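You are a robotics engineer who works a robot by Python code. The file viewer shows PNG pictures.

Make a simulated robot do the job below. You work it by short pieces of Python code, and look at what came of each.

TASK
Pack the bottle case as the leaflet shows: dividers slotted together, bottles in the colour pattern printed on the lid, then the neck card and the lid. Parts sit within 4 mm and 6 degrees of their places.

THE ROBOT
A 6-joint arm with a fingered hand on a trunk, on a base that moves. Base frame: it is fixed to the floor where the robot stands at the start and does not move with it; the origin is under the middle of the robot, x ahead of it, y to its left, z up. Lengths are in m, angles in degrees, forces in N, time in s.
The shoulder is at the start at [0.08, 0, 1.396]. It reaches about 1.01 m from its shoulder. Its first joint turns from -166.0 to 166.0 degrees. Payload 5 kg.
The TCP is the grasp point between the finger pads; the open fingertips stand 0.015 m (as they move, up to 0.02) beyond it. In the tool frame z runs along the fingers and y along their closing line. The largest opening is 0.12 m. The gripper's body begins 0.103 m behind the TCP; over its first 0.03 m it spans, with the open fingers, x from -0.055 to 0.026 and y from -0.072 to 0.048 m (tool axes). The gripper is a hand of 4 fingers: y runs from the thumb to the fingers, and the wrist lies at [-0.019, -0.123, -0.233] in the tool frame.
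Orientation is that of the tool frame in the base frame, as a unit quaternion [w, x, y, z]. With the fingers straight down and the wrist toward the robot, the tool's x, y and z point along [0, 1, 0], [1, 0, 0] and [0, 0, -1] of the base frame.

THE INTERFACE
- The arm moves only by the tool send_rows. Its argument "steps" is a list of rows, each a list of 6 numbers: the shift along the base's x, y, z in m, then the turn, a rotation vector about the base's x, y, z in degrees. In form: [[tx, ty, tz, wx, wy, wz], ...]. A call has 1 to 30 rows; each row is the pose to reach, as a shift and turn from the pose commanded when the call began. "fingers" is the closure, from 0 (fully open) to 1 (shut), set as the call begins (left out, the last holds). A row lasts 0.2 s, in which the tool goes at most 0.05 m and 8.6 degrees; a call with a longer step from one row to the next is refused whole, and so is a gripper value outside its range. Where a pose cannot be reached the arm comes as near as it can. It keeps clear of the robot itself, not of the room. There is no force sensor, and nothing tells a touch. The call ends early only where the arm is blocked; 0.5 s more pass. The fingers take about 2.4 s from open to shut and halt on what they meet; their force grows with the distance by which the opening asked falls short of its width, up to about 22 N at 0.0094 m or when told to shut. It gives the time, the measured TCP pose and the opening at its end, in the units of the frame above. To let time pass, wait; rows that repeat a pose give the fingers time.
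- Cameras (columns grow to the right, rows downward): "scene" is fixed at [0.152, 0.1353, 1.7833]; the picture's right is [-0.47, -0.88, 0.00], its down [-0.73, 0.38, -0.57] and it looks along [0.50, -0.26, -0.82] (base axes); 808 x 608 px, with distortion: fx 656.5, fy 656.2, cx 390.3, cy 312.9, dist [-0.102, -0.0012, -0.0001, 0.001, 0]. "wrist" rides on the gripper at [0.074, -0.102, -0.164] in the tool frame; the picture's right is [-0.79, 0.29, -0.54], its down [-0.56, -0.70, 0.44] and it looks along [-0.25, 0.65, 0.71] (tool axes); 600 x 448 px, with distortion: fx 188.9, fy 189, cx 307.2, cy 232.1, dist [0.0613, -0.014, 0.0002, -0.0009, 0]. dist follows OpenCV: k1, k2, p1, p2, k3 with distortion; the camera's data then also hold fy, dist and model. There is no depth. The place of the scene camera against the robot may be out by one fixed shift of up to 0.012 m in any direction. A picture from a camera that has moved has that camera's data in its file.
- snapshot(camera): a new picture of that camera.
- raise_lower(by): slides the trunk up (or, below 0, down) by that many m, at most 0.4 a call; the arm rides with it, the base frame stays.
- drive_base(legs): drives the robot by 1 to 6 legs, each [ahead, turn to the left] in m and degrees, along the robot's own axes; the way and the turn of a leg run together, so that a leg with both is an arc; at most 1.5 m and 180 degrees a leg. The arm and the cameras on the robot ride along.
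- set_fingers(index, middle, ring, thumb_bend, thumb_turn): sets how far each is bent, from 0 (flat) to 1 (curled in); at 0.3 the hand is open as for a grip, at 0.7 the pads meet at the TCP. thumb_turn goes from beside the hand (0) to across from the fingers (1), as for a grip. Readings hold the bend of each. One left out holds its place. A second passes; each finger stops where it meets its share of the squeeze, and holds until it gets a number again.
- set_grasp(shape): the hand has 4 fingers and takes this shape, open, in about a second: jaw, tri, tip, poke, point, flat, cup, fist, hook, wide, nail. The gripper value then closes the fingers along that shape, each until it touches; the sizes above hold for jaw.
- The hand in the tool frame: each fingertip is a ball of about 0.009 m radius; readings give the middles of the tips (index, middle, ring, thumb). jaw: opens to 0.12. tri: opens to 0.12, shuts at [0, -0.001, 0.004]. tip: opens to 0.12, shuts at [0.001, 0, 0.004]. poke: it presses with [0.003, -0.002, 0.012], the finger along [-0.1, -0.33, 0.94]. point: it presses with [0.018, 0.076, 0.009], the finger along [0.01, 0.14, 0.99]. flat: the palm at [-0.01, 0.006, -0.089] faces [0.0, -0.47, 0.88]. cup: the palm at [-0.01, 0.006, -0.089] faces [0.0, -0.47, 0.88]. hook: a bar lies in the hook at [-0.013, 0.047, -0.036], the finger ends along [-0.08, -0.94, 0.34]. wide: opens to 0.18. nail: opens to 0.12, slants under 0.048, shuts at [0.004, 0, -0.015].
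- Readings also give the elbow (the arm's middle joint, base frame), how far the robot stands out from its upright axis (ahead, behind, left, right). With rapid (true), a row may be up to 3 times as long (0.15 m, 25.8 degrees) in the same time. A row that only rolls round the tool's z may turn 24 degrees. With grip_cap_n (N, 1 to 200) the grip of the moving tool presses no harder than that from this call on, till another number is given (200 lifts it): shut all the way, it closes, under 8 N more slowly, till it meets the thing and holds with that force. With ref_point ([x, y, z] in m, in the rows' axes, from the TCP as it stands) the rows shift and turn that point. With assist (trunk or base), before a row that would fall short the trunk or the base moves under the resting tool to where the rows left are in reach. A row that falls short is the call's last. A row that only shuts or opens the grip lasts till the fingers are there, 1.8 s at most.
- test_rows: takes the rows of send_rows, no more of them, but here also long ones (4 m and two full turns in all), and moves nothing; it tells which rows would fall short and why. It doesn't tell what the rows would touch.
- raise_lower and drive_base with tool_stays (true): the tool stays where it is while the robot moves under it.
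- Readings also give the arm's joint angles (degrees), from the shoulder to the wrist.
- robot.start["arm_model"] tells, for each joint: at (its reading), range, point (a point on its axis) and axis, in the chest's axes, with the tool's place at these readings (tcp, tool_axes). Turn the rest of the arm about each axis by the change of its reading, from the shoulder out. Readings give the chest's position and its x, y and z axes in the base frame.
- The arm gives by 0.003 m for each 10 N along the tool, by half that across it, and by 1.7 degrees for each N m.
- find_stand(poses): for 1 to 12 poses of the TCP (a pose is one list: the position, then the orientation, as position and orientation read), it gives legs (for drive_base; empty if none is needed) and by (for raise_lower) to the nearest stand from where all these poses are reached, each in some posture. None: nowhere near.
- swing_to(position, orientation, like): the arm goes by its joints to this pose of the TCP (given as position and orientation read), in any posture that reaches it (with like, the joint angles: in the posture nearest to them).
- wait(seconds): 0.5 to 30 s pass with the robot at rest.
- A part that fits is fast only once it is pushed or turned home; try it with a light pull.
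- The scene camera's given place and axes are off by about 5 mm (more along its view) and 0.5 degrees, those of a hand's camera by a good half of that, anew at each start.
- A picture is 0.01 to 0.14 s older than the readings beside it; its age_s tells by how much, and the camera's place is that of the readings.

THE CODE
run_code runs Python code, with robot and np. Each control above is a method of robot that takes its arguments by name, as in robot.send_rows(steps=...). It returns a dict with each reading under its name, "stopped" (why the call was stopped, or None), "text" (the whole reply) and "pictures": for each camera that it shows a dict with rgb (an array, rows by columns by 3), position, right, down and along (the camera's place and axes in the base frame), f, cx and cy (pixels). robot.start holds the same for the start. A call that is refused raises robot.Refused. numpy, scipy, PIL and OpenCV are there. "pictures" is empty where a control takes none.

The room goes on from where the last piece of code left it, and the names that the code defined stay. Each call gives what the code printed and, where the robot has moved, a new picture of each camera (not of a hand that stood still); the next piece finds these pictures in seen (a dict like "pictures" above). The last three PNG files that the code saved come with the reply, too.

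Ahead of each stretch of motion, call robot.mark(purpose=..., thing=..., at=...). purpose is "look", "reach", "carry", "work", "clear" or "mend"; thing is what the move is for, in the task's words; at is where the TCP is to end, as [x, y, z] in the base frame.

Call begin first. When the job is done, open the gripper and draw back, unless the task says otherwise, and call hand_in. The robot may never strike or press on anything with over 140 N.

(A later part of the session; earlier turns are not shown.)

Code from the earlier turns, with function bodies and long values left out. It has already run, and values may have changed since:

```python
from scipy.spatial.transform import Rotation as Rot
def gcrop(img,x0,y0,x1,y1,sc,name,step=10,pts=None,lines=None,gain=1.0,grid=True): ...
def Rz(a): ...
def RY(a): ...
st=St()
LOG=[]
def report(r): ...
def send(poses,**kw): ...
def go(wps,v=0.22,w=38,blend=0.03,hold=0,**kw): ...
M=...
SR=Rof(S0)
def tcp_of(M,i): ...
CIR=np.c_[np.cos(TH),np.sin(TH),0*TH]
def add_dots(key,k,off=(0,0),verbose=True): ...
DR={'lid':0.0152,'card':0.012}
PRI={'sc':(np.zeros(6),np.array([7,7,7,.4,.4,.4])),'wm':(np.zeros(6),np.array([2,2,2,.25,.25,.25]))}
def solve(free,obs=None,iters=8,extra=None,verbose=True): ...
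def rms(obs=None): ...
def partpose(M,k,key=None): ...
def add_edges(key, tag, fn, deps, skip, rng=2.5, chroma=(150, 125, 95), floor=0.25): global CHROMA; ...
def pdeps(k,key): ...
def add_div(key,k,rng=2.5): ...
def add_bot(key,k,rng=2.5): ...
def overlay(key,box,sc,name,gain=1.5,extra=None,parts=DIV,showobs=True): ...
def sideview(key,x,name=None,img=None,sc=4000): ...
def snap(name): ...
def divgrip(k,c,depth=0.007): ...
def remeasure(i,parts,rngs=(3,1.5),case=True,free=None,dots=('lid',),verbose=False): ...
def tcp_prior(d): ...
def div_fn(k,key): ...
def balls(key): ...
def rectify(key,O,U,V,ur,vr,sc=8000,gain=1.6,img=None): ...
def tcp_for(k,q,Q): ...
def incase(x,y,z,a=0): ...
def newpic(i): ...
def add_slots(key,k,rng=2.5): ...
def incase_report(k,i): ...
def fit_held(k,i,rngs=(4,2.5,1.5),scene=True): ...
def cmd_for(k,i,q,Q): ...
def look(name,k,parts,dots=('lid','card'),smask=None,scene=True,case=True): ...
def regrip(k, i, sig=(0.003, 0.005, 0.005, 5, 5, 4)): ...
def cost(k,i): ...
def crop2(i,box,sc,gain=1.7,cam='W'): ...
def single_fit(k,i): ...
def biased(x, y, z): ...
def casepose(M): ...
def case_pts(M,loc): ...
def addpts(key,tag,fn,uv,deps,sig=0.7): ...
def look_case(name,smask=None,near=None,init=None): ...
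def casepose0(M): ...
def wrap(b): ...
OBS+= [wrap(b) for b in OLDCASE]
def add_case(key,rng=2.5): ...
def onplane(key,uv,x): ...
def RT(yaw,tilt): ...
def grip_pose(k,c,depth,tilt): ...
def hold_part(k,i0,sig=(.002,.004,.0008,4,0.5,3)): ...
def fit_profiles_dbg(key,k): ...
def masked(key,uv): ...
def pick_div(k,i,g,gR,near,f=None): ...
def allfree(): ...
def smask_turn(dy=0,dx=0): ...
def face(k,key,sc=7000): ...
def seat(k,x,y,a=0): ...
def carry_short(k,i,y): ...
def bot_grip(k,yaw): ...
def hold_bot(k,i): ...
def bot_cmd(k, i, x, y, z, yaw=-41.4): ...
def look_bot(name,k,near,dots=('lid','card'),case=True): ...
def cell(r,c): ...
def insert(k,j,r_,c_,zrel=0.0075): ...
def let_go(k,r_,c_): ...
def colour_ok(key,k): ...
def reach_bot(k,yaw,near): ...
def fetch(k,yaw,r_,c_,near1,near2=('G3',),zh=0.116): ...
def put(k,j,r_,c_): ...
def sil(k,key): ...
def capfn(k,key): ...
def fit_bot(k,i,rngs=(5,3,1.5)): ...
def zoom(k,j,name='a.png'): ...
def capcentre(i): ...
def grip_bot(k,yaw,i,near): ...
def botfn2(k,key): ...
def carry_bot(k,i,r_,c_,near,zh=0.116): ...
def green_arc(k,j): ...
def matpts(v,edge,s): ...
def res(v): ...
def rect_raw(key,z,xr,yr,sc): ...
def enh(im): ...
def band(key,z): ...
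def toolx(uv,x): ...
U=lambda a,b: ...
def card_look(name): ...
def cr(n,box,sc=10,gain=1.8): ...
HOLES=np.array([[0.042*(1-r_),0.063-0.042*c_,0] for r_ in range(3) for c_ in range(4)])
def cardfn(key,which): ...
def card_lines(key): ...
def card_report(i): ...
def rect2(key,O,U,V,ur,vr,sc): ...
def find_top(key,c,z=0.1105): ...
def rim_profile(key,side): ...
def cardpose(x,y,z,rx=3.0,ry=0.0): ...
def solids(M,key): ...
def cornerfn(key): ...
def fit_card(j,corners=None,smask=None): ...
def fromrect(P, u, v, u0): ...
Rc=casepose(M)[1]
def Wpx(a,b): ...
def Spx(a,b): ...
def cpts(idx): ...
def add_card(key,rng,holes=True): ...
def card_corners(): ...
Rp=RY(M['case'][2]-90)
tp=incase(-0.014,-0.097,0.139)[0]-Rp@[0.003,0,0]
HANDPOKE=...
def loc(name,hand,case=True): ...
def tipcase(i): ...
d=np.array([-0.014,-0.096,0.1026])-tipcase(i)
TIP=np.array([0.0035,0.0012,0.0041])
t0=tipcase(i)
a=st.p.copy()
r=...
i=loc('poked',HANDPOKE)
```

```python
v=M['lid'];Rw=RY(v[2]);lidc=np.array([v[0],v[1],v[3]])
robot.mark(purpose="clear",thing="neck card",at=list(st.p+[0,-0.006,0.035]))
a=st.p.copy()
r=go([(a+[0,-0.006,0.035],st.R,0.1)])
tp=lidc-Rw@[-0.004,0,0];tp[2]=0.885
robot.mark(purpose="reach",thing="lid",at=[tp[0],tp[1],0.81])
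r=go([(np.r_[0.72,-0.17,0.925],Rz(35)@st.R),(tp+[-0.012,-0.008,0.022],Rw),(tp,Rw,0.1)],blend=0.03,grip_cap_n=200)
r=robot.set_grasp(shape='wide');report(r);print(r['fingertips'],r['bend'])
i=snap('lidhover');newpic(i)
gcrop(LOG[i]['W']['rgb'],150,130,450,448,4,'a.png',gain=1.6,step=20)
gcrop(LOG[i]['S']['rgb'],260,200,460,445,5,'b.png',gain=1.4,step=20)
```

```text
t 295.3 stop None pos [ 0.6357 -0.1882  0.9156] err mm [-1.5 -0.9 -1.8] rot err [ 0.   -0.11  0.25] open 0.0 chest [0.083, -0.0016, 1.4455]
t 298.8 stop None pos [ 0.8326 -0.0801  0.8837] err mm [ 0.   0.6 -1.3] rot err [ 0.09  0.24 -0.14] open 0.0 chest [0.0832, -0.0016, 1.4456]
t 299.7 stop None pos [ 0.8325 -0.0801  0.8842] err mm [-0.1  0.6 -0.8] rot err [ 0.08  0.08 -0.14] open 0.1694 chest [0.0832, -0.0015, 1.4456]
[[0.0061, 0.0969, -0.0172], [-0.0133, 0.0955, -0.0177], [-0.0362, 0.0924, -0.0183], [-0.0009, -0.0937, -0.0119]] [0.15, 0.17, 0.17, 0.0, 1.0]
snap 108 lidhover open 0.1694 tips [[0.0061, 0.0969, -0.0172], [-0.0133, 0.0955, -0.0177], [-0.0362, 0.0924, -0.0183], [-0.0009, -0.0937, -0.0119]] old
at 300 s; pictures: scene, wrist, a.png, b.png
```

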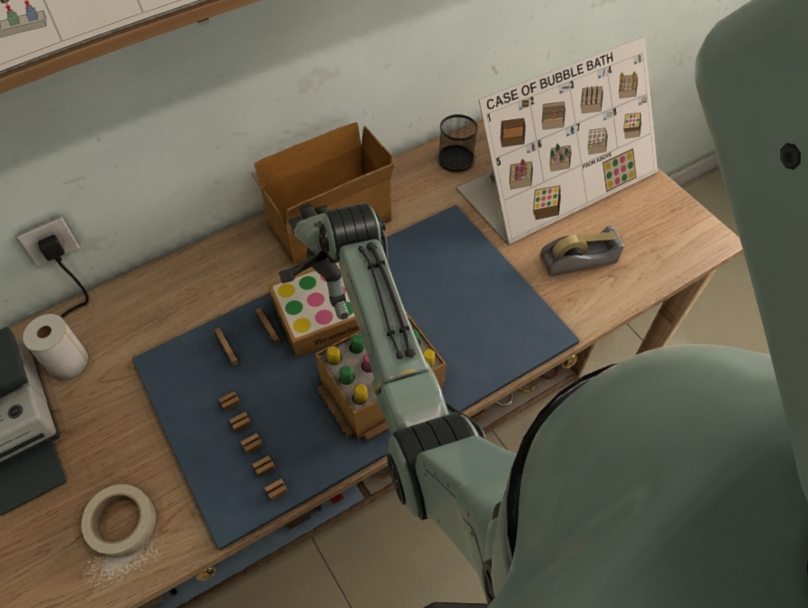

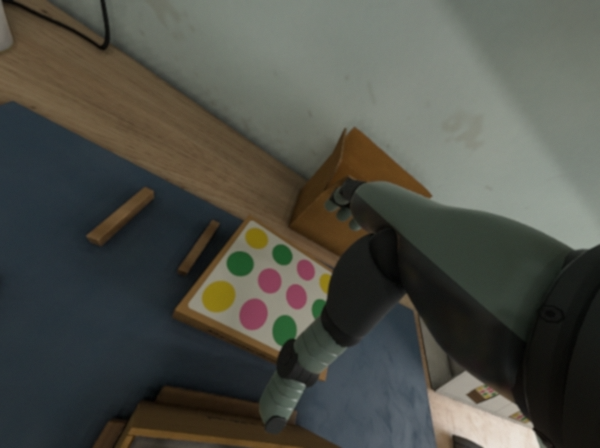

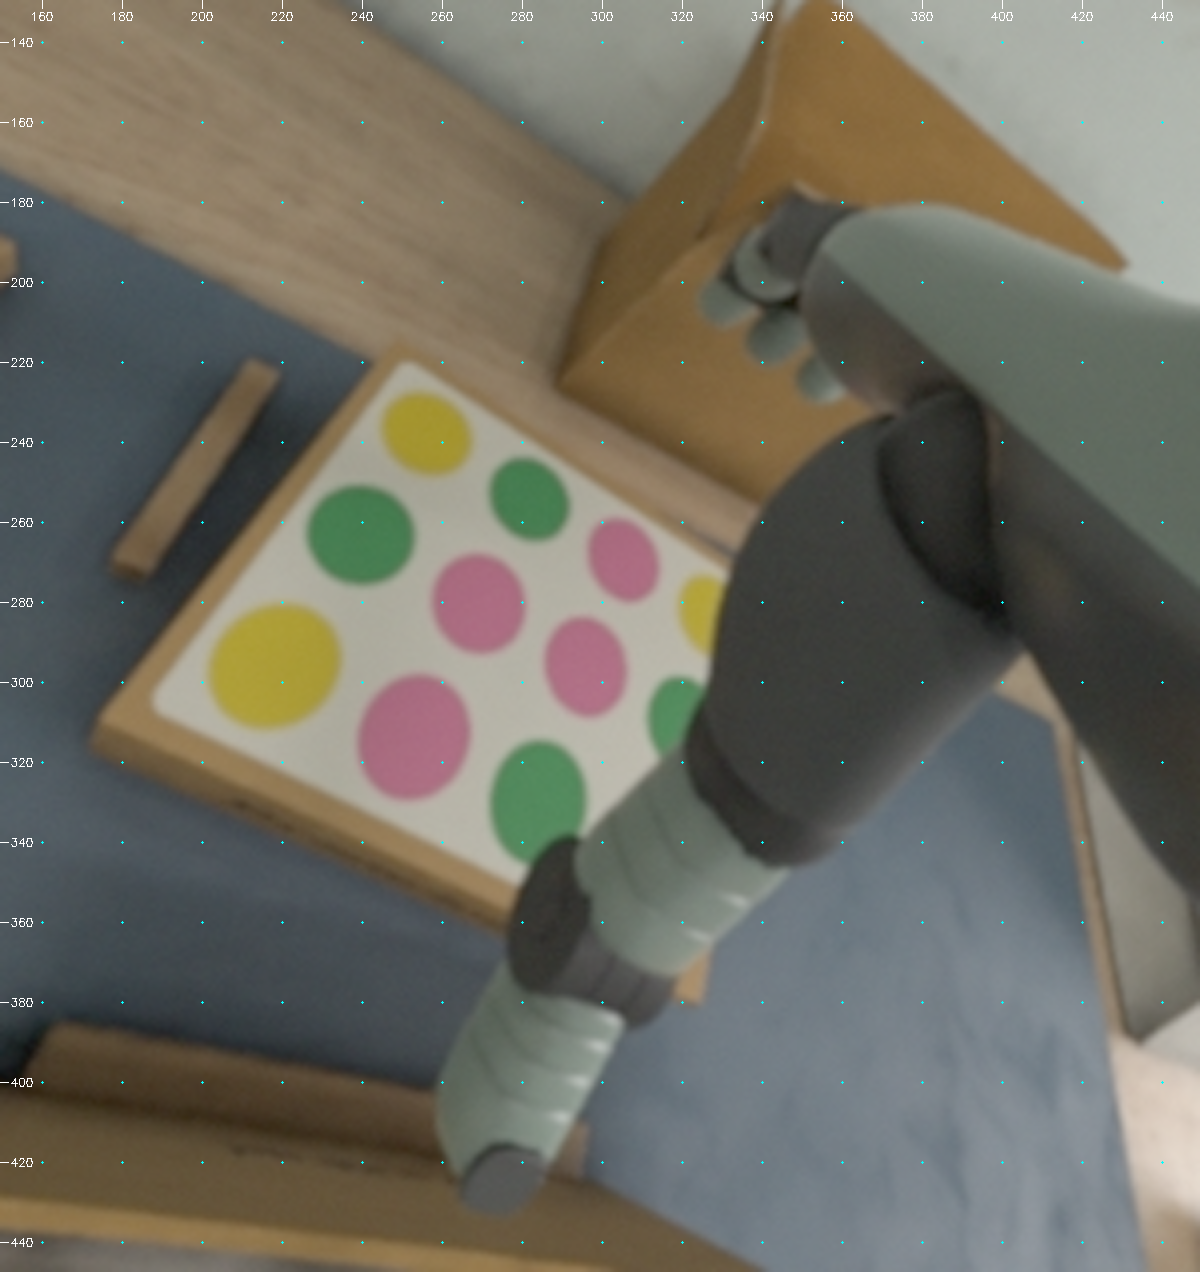

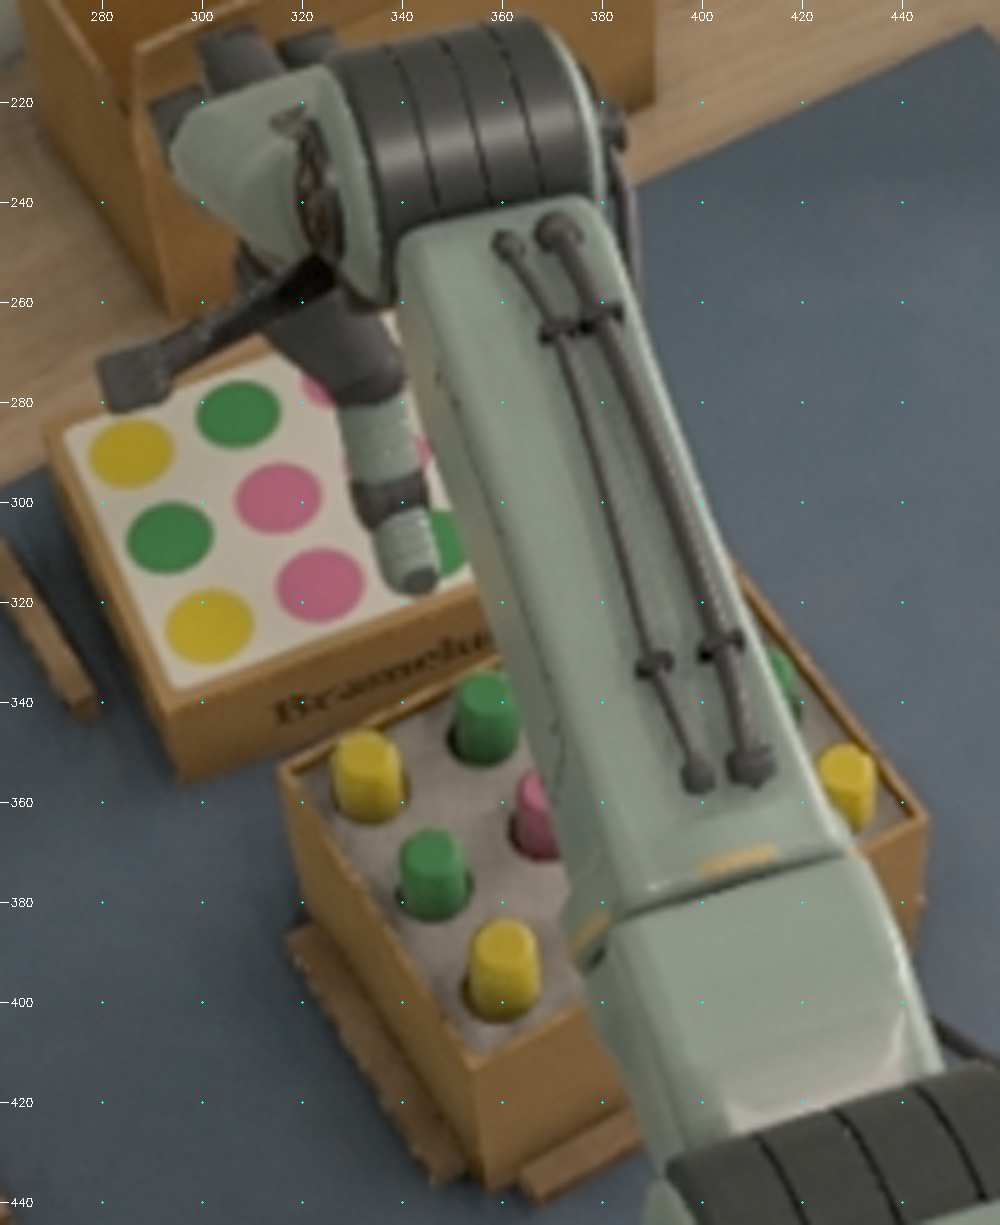

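```python
OBS[:]=[b for b in OBS if not b['tag'].startswith('CD')]
q,Q=incase(0,-0.0005,0.0845)
M['CD']=np.array([q[0],q[1],M['case'][2]+M['cx'][5],0.0845,0,0.0]);PRI['CD']=(M['CD'].copy(),np.array([.0007,.0007,.3,.005,3,3]))
overlay(('W',107),(130,220,360,448),4,'a.png',parts=[],extra=card_lines(('W',107)),showobs=False,gain=1.8)
overlay(('S',108),(305,295,455,445),6,'b.png',parts=[],extra=card_lines(('S',108)),showobs=False)
HANDWIDE=np.array([[600,250],[520,214],[440,200],[385,178],[345,174],[320,204],[340,225],[360,240],[335,260],[322,310],[275,355],[255,405],[265,440],[295,440],[322,380],[360,346],[405,300],[440,360],[540,448],[600,448]])
i=108;LOG[i]['hand']=HANDWIDE;add_dots(('W',i),'lid');solve([('t',i)],iters=3,verbose=False)
p,R=tcp_of(M,i);off=st.p-p;print(off)
g=lidc-Rw@[-0.004,0,0];g[2]=0.8086
r=go([(g+off*[1,1,0.5]+[0.0005,0,0],Rw,0.1)]);print(r['fingertips'],r['bend'])
i=loc('lidlow',HANDWIDE,case=False)
overlay(('W',i),(150,130,450,448),4,'c.png',parts=[],extra=balls(('W',i)))
```

```text
('W', 108) lid [0, 1, 2, 4, 5, 6, 8, 9] 1.07 [ 0.4684 -0.4178]
[ 0.0009 -0.0001  0.0004]
t 301.3 stop None pos [ 0.8345 -0.0818  0.809 ] err mm [ 0.6 -1.   0.2] rot err [ 0.09  0.24 -0.14] open 0.1795 chest [0.083, -0.0016, 1.4456]
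[[0.0062, 0.0979, -0.0185], [-0.0136, 0.0994, -0.0171], [-0.0362, 0.1003, -0.0223], [-0.002, -0.1008, -0.0191]] [0.14, 0.16, 0.12, 0.0, 1.0]
snap 109 lidlow open 0.1795 tips [[0.0062, 0.0979, -0.0185], [-0.0136, 0.0994, -0.0171], [-0.0362, 0.1003, -0.0223], [-0.002, -0.1008, -0.0191]] old
actual-cmd mm [ 0.7  0.4 -0.7] [ 0.24  0.17 -0.13]
at 301 s; pictures: scene, wrist, a.png, b.png, c.png
```

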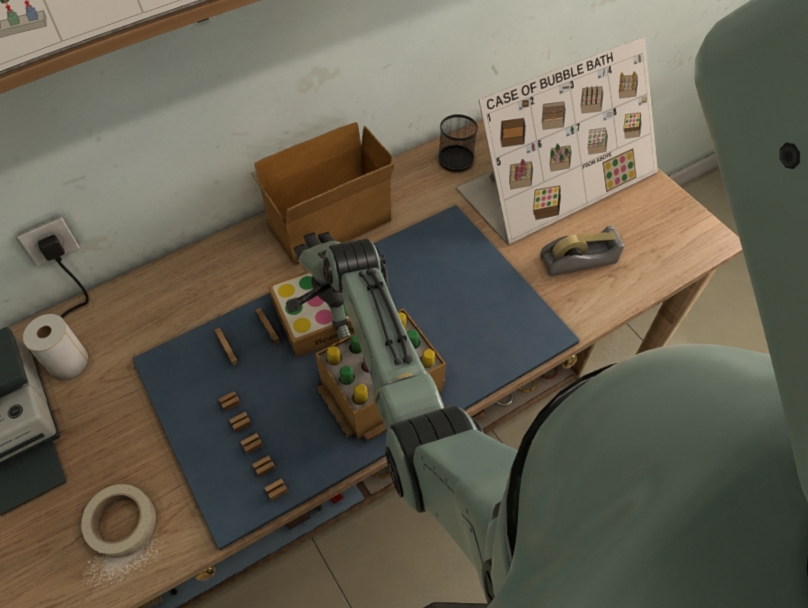

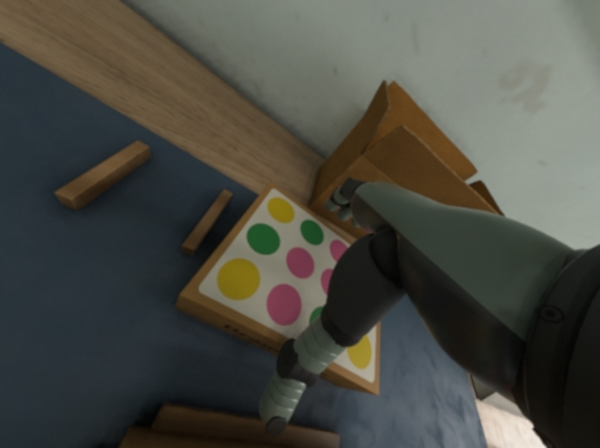

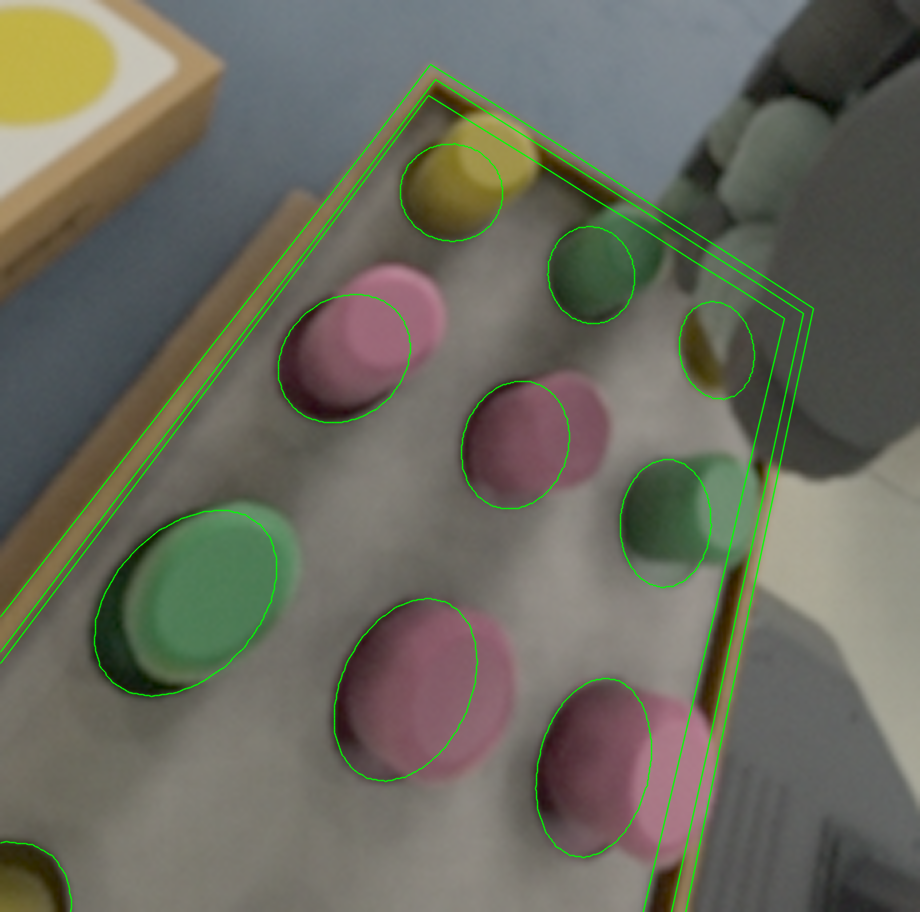

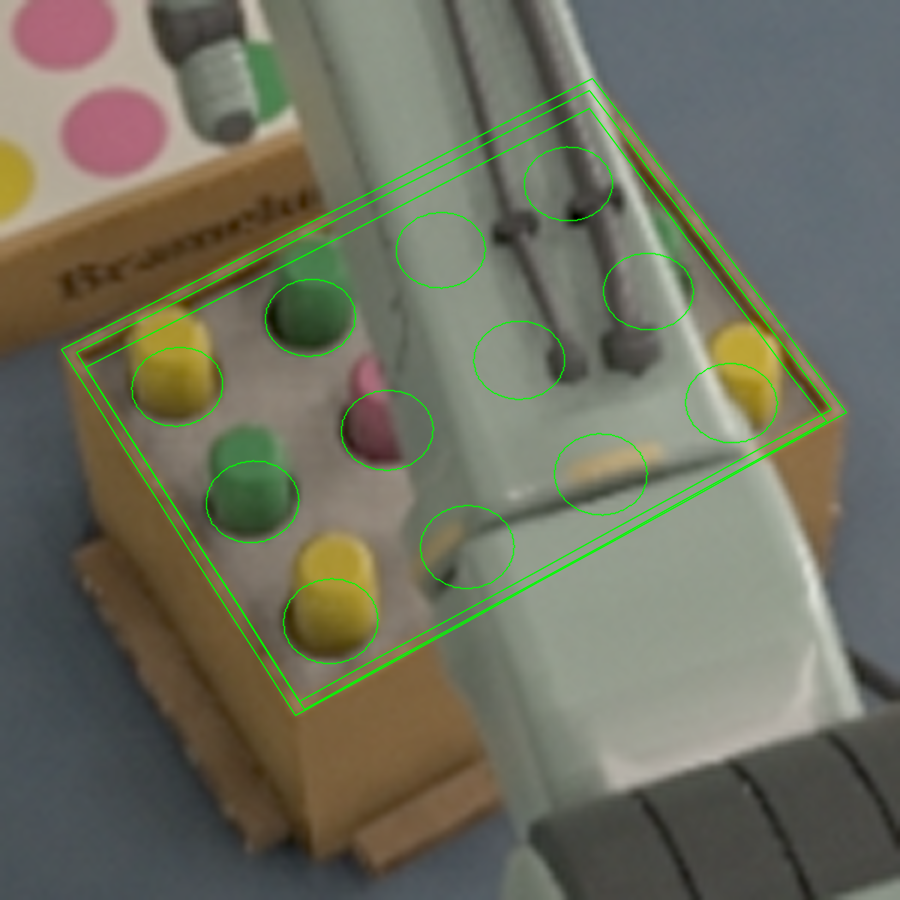

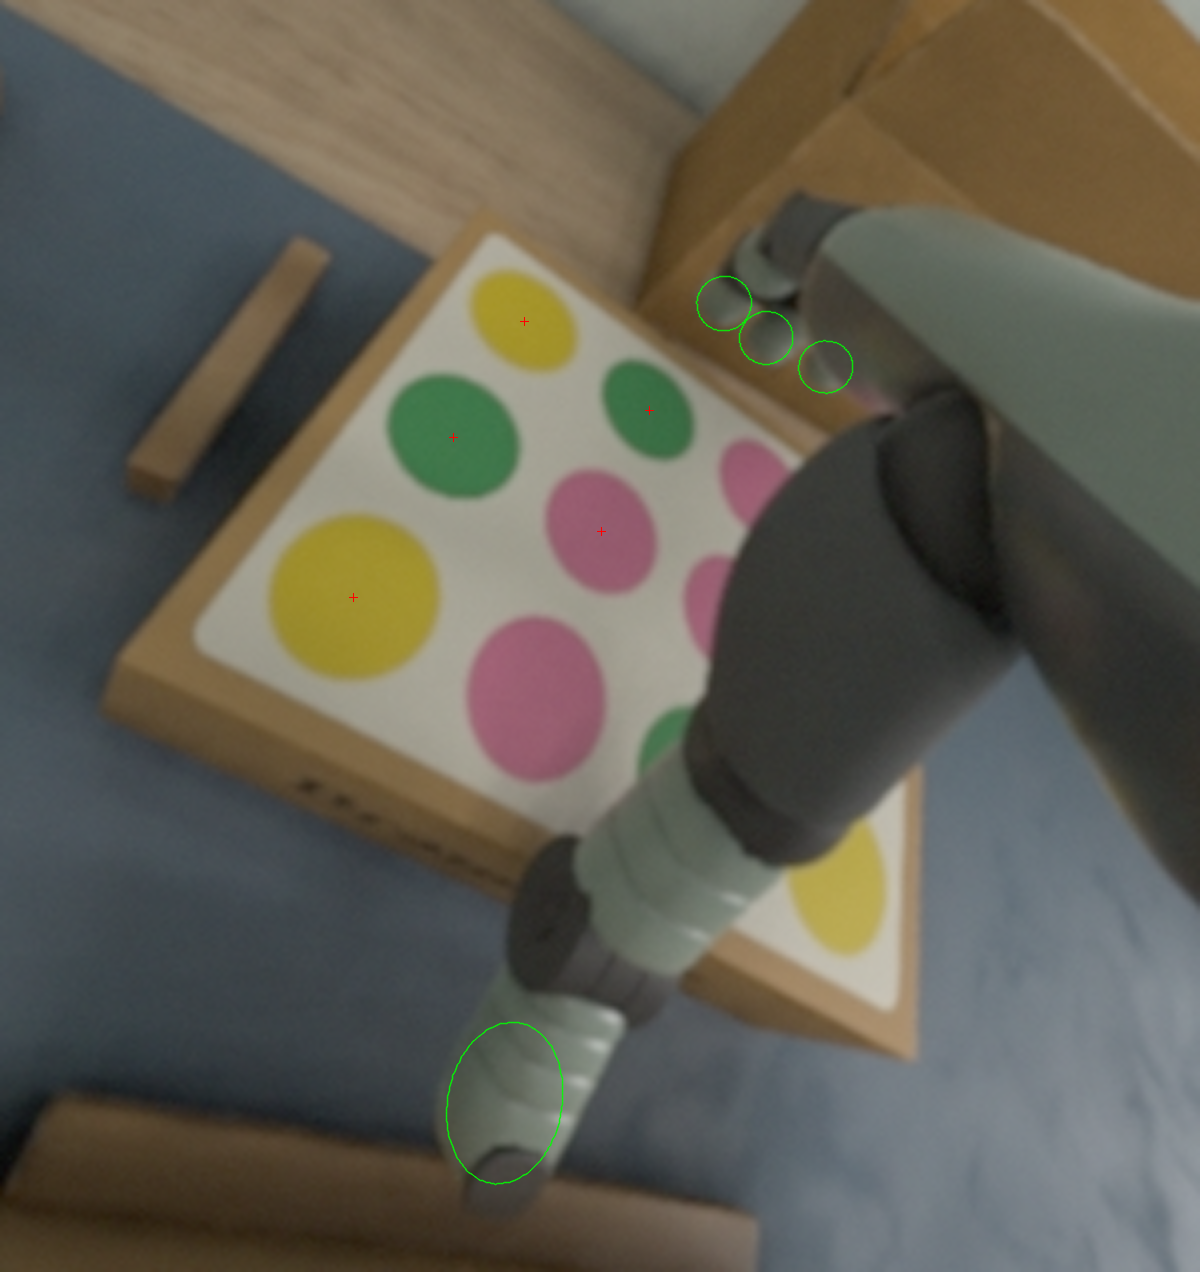

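```python
r=send([(st.p,st.R)],fingers=1.0);print(r['fingertips'],r['bend'])
i=loc('lidgrip',HANDWIDE,case=False)
overlay(('W',i),(150,130,450,448),4,'c.png',parts=[],extra=balls(('W',i)))
p,R=tcp_of(M,i)
for t in np.array(r['fingertips']): print('tip in lid frame',((p+R@t-lidc)@Rz(M['lid'][2])*1e3).round(1))
gcrop(LOG[i]['S']['rgb'],260,230,400,370,7,'b.png',gain=1.4,grid=False)
```

```text
t 303.4 stop None pos [ 0.8344 -0.0816  0.8085] err mm [ 0.5 -0.8 -0.3] rot err [ 0.08  0.08 -0.14] open 0.14 chest [0.0829, -0.0015, 1.4456]
[[0.0077, 0.076, -0.0014], [-0.0139, 0.0731, 0.003], [-0.0355, 0.073, -0.0017], [0.0008, -0.0806, -0.0047]] [0.28, 0.28, 0.28, 0.06, 1.0]
snap 110 lidgrip open 0.14 tips [[0.0077, 0.076, -0.0014], [-0.0139, 0.0731, 0.003], [-0.0355, 0.073, -0.0017], [0.0008, -0.0806, -0.0047]] old
actual-cmd mm [2.  0.2 0.1] [0.11 0.08 0.03]
tip in lid frame [ 79.3  12.1 -15.4]
tip in lid frame [ 76.4  -9.5 -19.8]
tip in lid frame [ 76.4 -31.1 -15.2]
tip in lid frame [-77.3   5.1 -11.9]
at 303 s; pictures: scene, wrist, c.png, b.png
```

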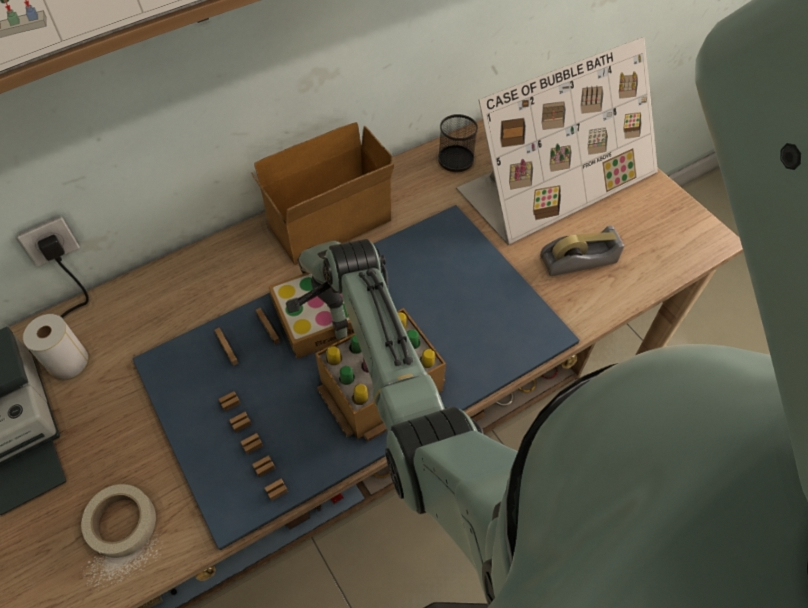

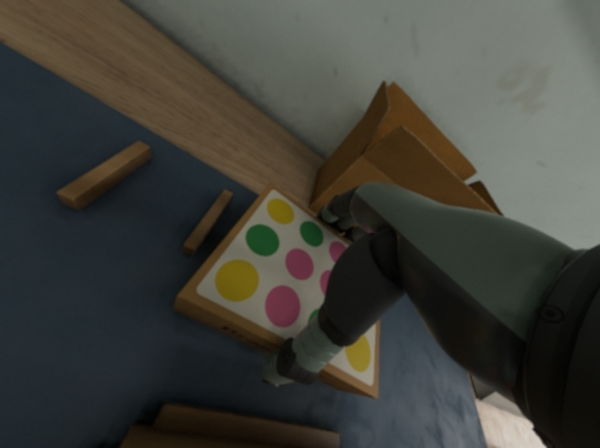

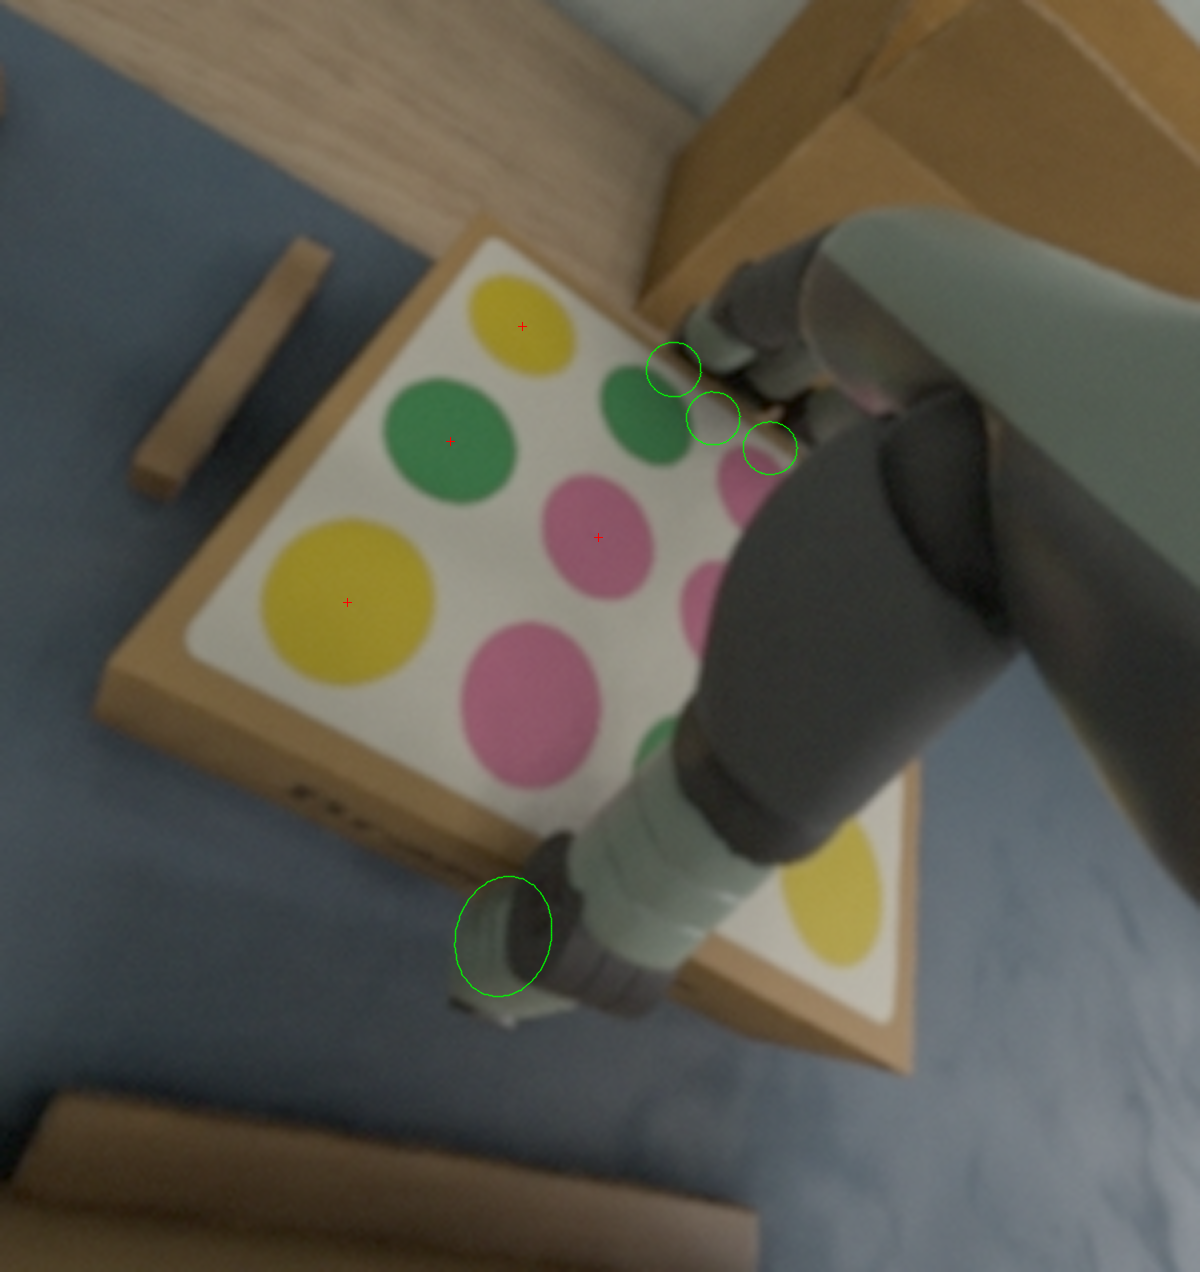

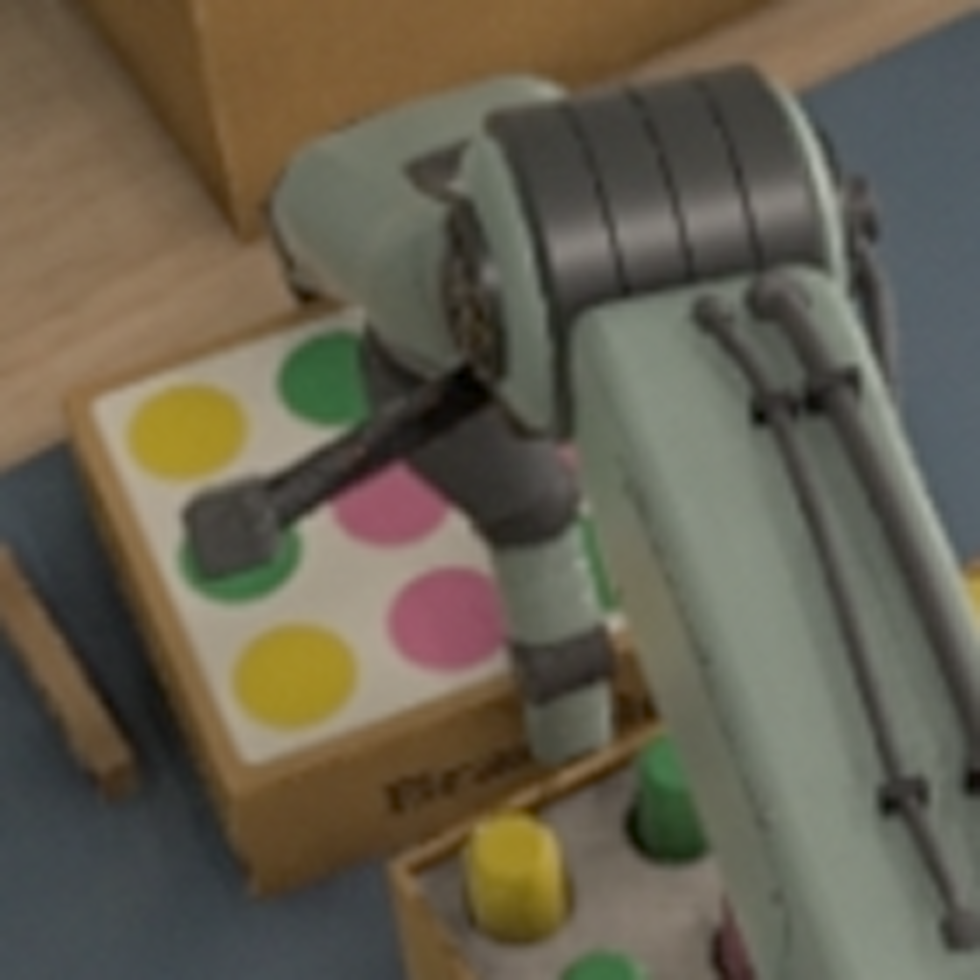

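```python
v=M['lid'];M['LD']=np.array([v[0],v[1],v[2],v[3]-M['zm'][0],0,0]);PRI['LD']=(M['LD'].copy(),np.array([.003,.003,2,.003,2,2]))
M['lid0']=M['lid'].copy()
hold_part('LD',i,sig=(.004,.004,.003,4,4,4));print(M['hLD'])
tp,tR=tcp_for('LD',*incase(0,0,0.157));print(tp)
robot.mark(purpose="carry",thing="lid",at=list(tp-[0,0,0.042]))
a=st.p.copy();R_a=st.R.copy()
r=go([(a+[0,0,0.03],R_a,0.07),(np.r_[a[:2],0.95],R_a,0.15),(np.r_[tp[:2],0.948],tR,0.16),(tp,tR,0.05)],blend=0.022)
print(r['fingertips'])
j=snap('lidover');newpic(j)
gcrop(LOG[j]['W']['rgb'],120,150,420,448,4,'a.png',gain=1.6,step=20)
gcrop(LOG[j]['S']['rgb'],290,270,470,450,6,'b.png',gain=1.4)
```

```text
[-0.0043 -0.0034 -0.0167  0.      0.      0.    ]
[ 0.6494 -0.0951  0.9163]
t 307.0 stop None pos [ 0.6494 -0.0955  0.9153] err mm [ 0.  -0.4 -1. ] rot err [-0.11  0.23 -0.21] open 0.1348 chest [0.0833, -0.0015, 1.4456]
[[0.008, 0.075, -0.0008], [-0.0139, 0.0743, 0.0025], [-0.0346, 0.0744, -0.0026], [0.0001, -0.0768, -0.0022]]
snap 111 lidover open 0.1348 tips [[0.008, 0.075, -0.0008], [-0.0139, 0.0743, 0.0025], [-0.0346, 0.0744, -0.0026], [0.0001, -0.0768, -0.0022]] old
at 307 s; pictures: scene, wrist, a.png, b.png
```

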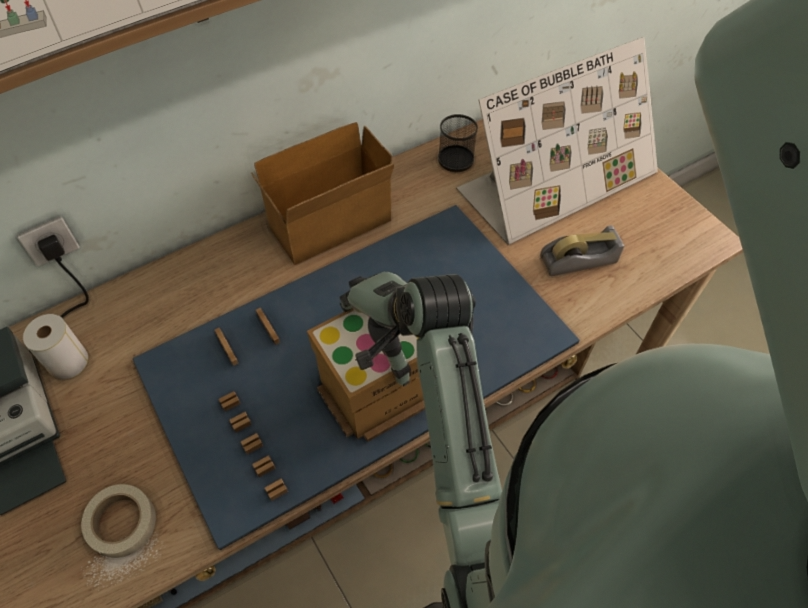

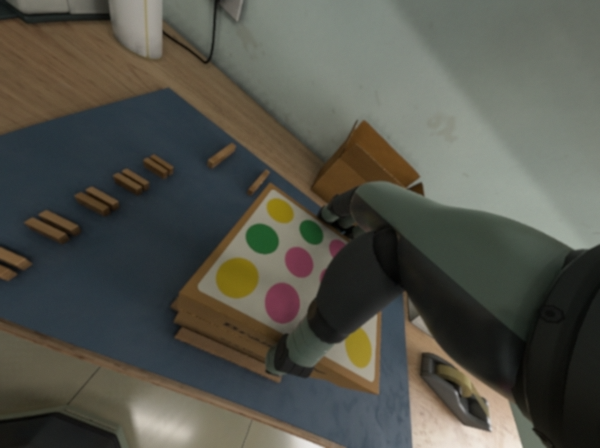

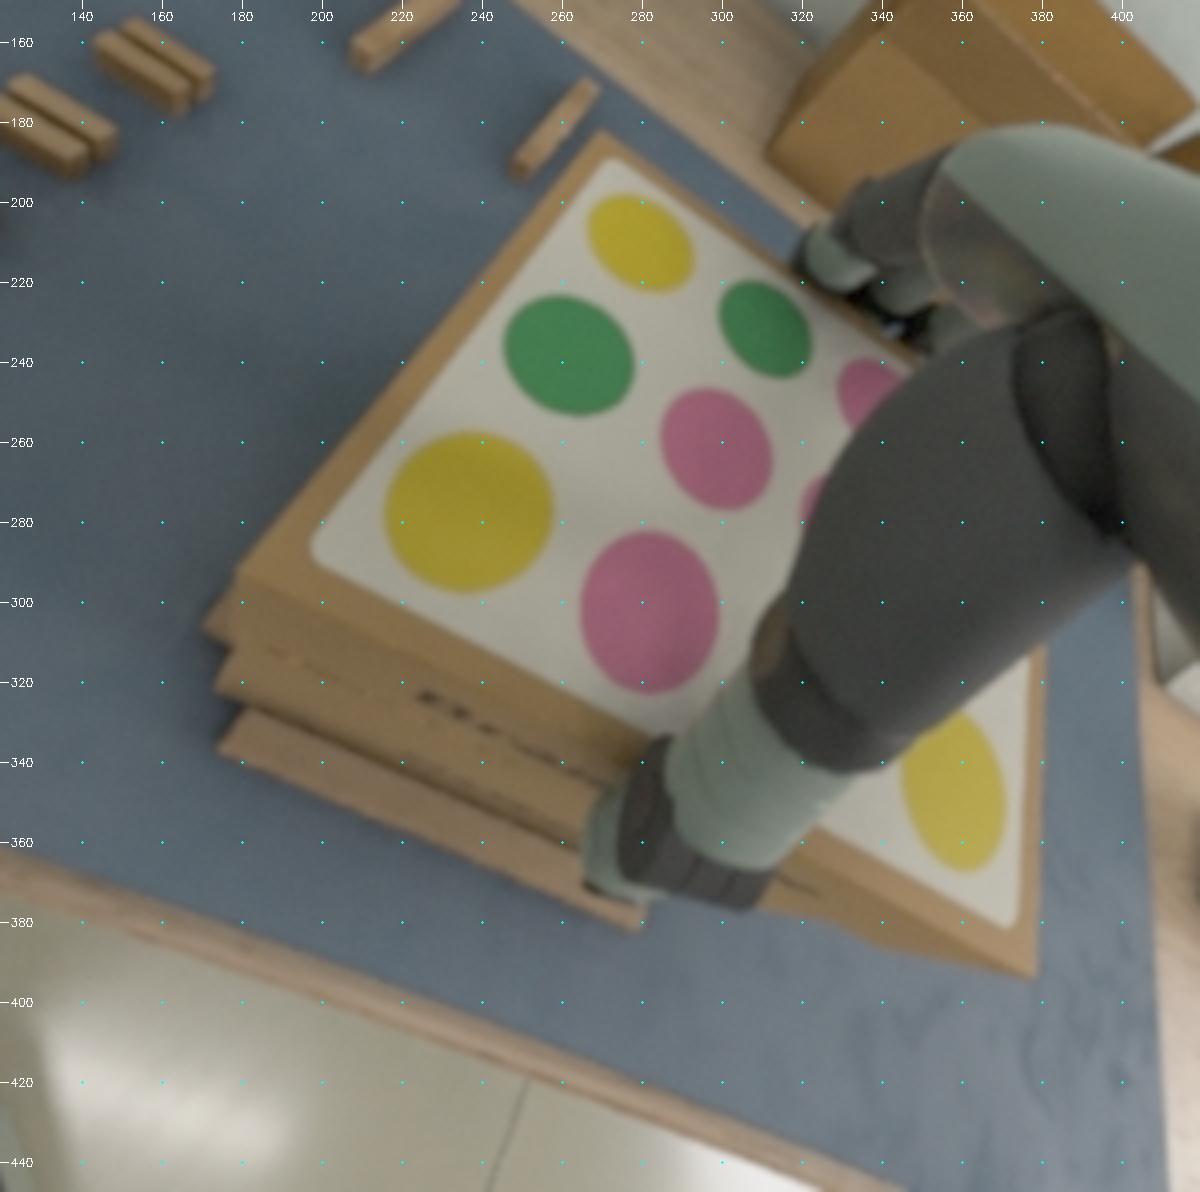

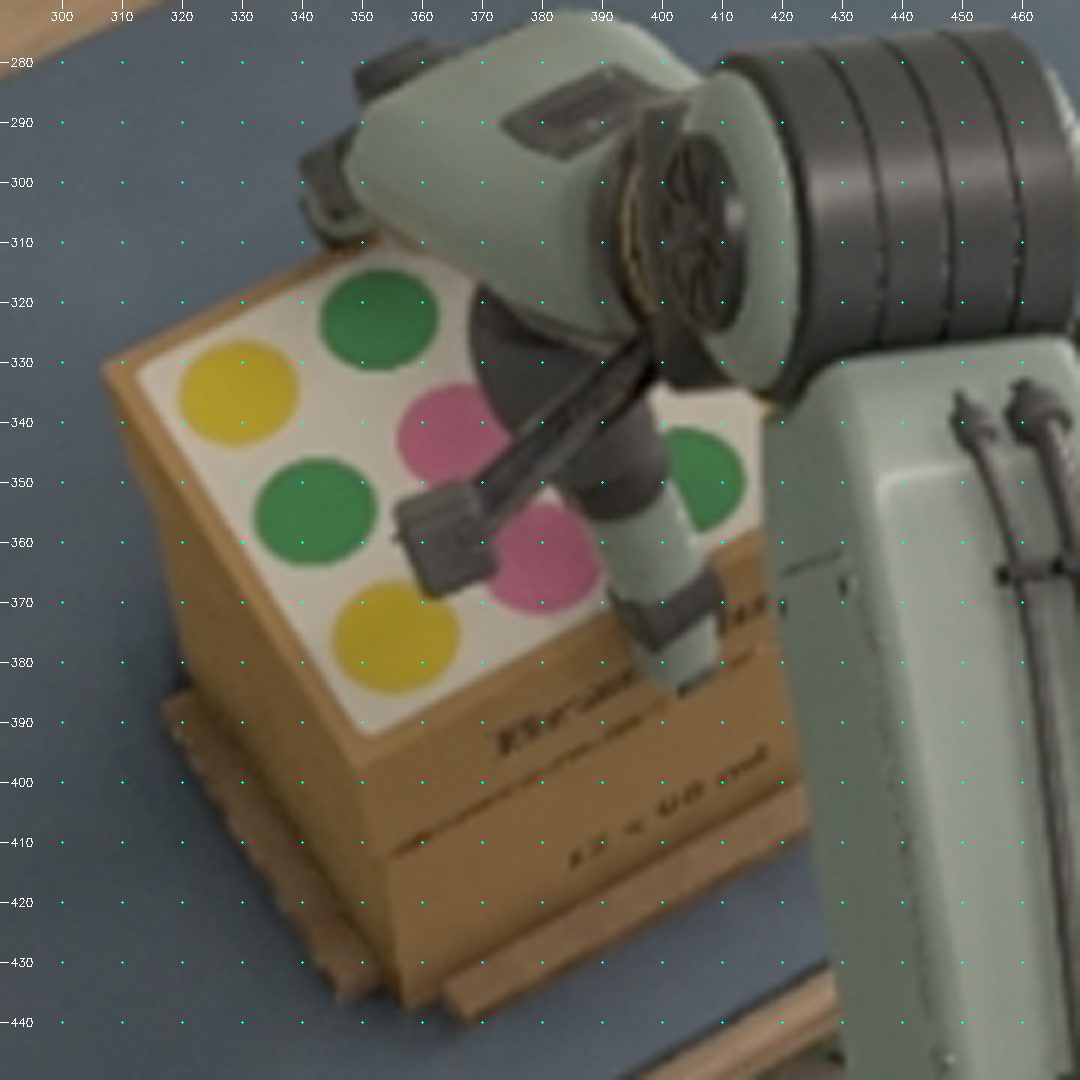

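```python
M['lddim']=np.array([DR['lid'],0.0635,0.0835]);PRI['lddim']=(M['lddim'].copy(),np.array([.001,.001,.001]))
HANDLID=np.array([[600,250],[520,214],[440,200],[385,178],[352,186],[332,194],[316,210],[318,222],[348,241],[324,268],[316,296],[306,310],[306,322],[286,334],[266,346],[262,372],[280,378],[312,380],[334,346],[405,294],[440,360],[540,448],[600,448]])
def lidfn(key,which):
    def fn(M,C):
        p,R=partpose(M,'LD',key);r,hw,hl=M['lddim'];A=[];T=[]
        if which=='lab':
            for sg in (1,-1):
                for y in np.linspace(-0.074,0.074,13): A.append([sg*hw,y,0]);T.append([0,1,0])
                for x in np.linspace(-0.053,0.053,10): A.append([x,sg*hl,0]);T.append([1,0,0])
        else:
            for c in HOLES:
                for a in np.radians(np.arange(15,360,30)): A.append(c+[r*np.cos(a),r*np.sin(a),0]);T.append([-np.sin(a),np.cos(a),0])
        A=np.array(A)@R.T+p;return A,A,np.array(T,float)@R.T
    return fn
def lid_lines(key,H=0.051):
    p,R=partpose(M,'LD',key);r,hw,hl=M['lddim'];c=np.r_[CIR,CIR[:1]];a,b=0.069,0.09
    B=lambda z:np.array([[a,b,z],[a,-b,z],[-a,-b,z],[-a,b,z],[a,b,z]])@R.T+p
    return [B(0),B(-H)[2:5]]+[(c*r+h_)@R.T+p for h_ in HOLES]
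def solids(M,key): return []
def lid_report(j):
    q,Q=partpose(M,'LD',('W',j));p,R=casepose(M);Qc=R.T@Q;c=(q-p)@R
    print('lid top centre in case frame mm',(c*1e3).round(1),'rot deg',np.degrees(Rot.from_matrix(Qc).as_rotvec()).round(2),'bottom centre',((c+Qc@[0,0,-0.052])*1e3).round(1))
def fit_lid(j,smask,rngs=(4,2.5,1.5)):
    LOG[j]['hand']=HANDLID;LOG[j]['Smask']=smask
    OBS[:]=[b for b in OBS if not b['tag'].startswith('LD')];PRI['hLD']=(M['hLD'].copy(),np.array([.003,.003,.003,4,4,4]))
    for rng in rngs:
        for key in (('W',j),('S',j)):
            for w in ('lab','dots'): add_edges(key,'LD'+w,lidfn(key,w),['hLD','lddim',('t',j)],(),rng if w=='dots' else min(rng,2),floor=0.25)
        solve(['hLD','lddim',('t',j)],obs=[b for b in OBS if b['key'][1]==j],iters=4,verbose=rng==rngs[-1])
    rms([b for b in OBS if b['key'][1]==j])
    p,R=tcp_of(M,j);print('actual-cmd mm',((p-st.p)*1e3).round(1),np.degrees(Rot.from_matrix(R@st.R.T).as_rotvec()).round(2))
    lid_report(j)
    overlay(('W',j),(160,170,400,410),5,'a.png',parts=[],extra=lid_lines(('W',j)))
    overlay(('S',j),(295,295,435,445),7,'b.png',parts=[],extra=lid_lines(('S',j)))
SML=[[(338,296),(346,312),(356,308),(368,316),(368,330),(377,343),(368,349),(355,352),(355,362),(363,371),(373,366),(373,357),(382,351),(392,370),(398,386),(410,386),(412,366),(402,348),(399,336),(415,335),(416,345),(432,450),(500,450),(500,260),(340,260)]]
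fit_lid(j,SML)
```

```text
hLD [-0.0037 -0.0009 -0.0161 -0.1906 -1.9975  0.4491] +- [0.0001 0.0001 0.0002 0.1652 0.1481 0.0626]
lddim [0.0157 0.0629 0.0836] +- [0.     0.0001 0.0001]
('t', 111) [ 0.0988 -0.3421  0.1162 -0.0003 -0.0052 -0.0067] +- [0.305  0.1637 0.5043 0.0973 0.0957 0.0849]
('W', 111) LDlab 28 mean -0.06 rms 0.16
('W', 111) LDdots 84 mean -0.00 rms 0.17
('S', 111) LDlab 20 mean 0.04 rms 0.11
('S', 111) LDdots 56 mean 0.02 rms 0.10
actual-cmd mm [ 0.5 -0.3 -1. ] [-0.1   0.21 -0.24]
lid top centre in case frame mm [  3.    0.3 155.4] rot deg [-2.09  0.03 -0.69] bottom centre [  2.9  -1.6 103.4]
at 307 s; pictures: a.png, b.png
```

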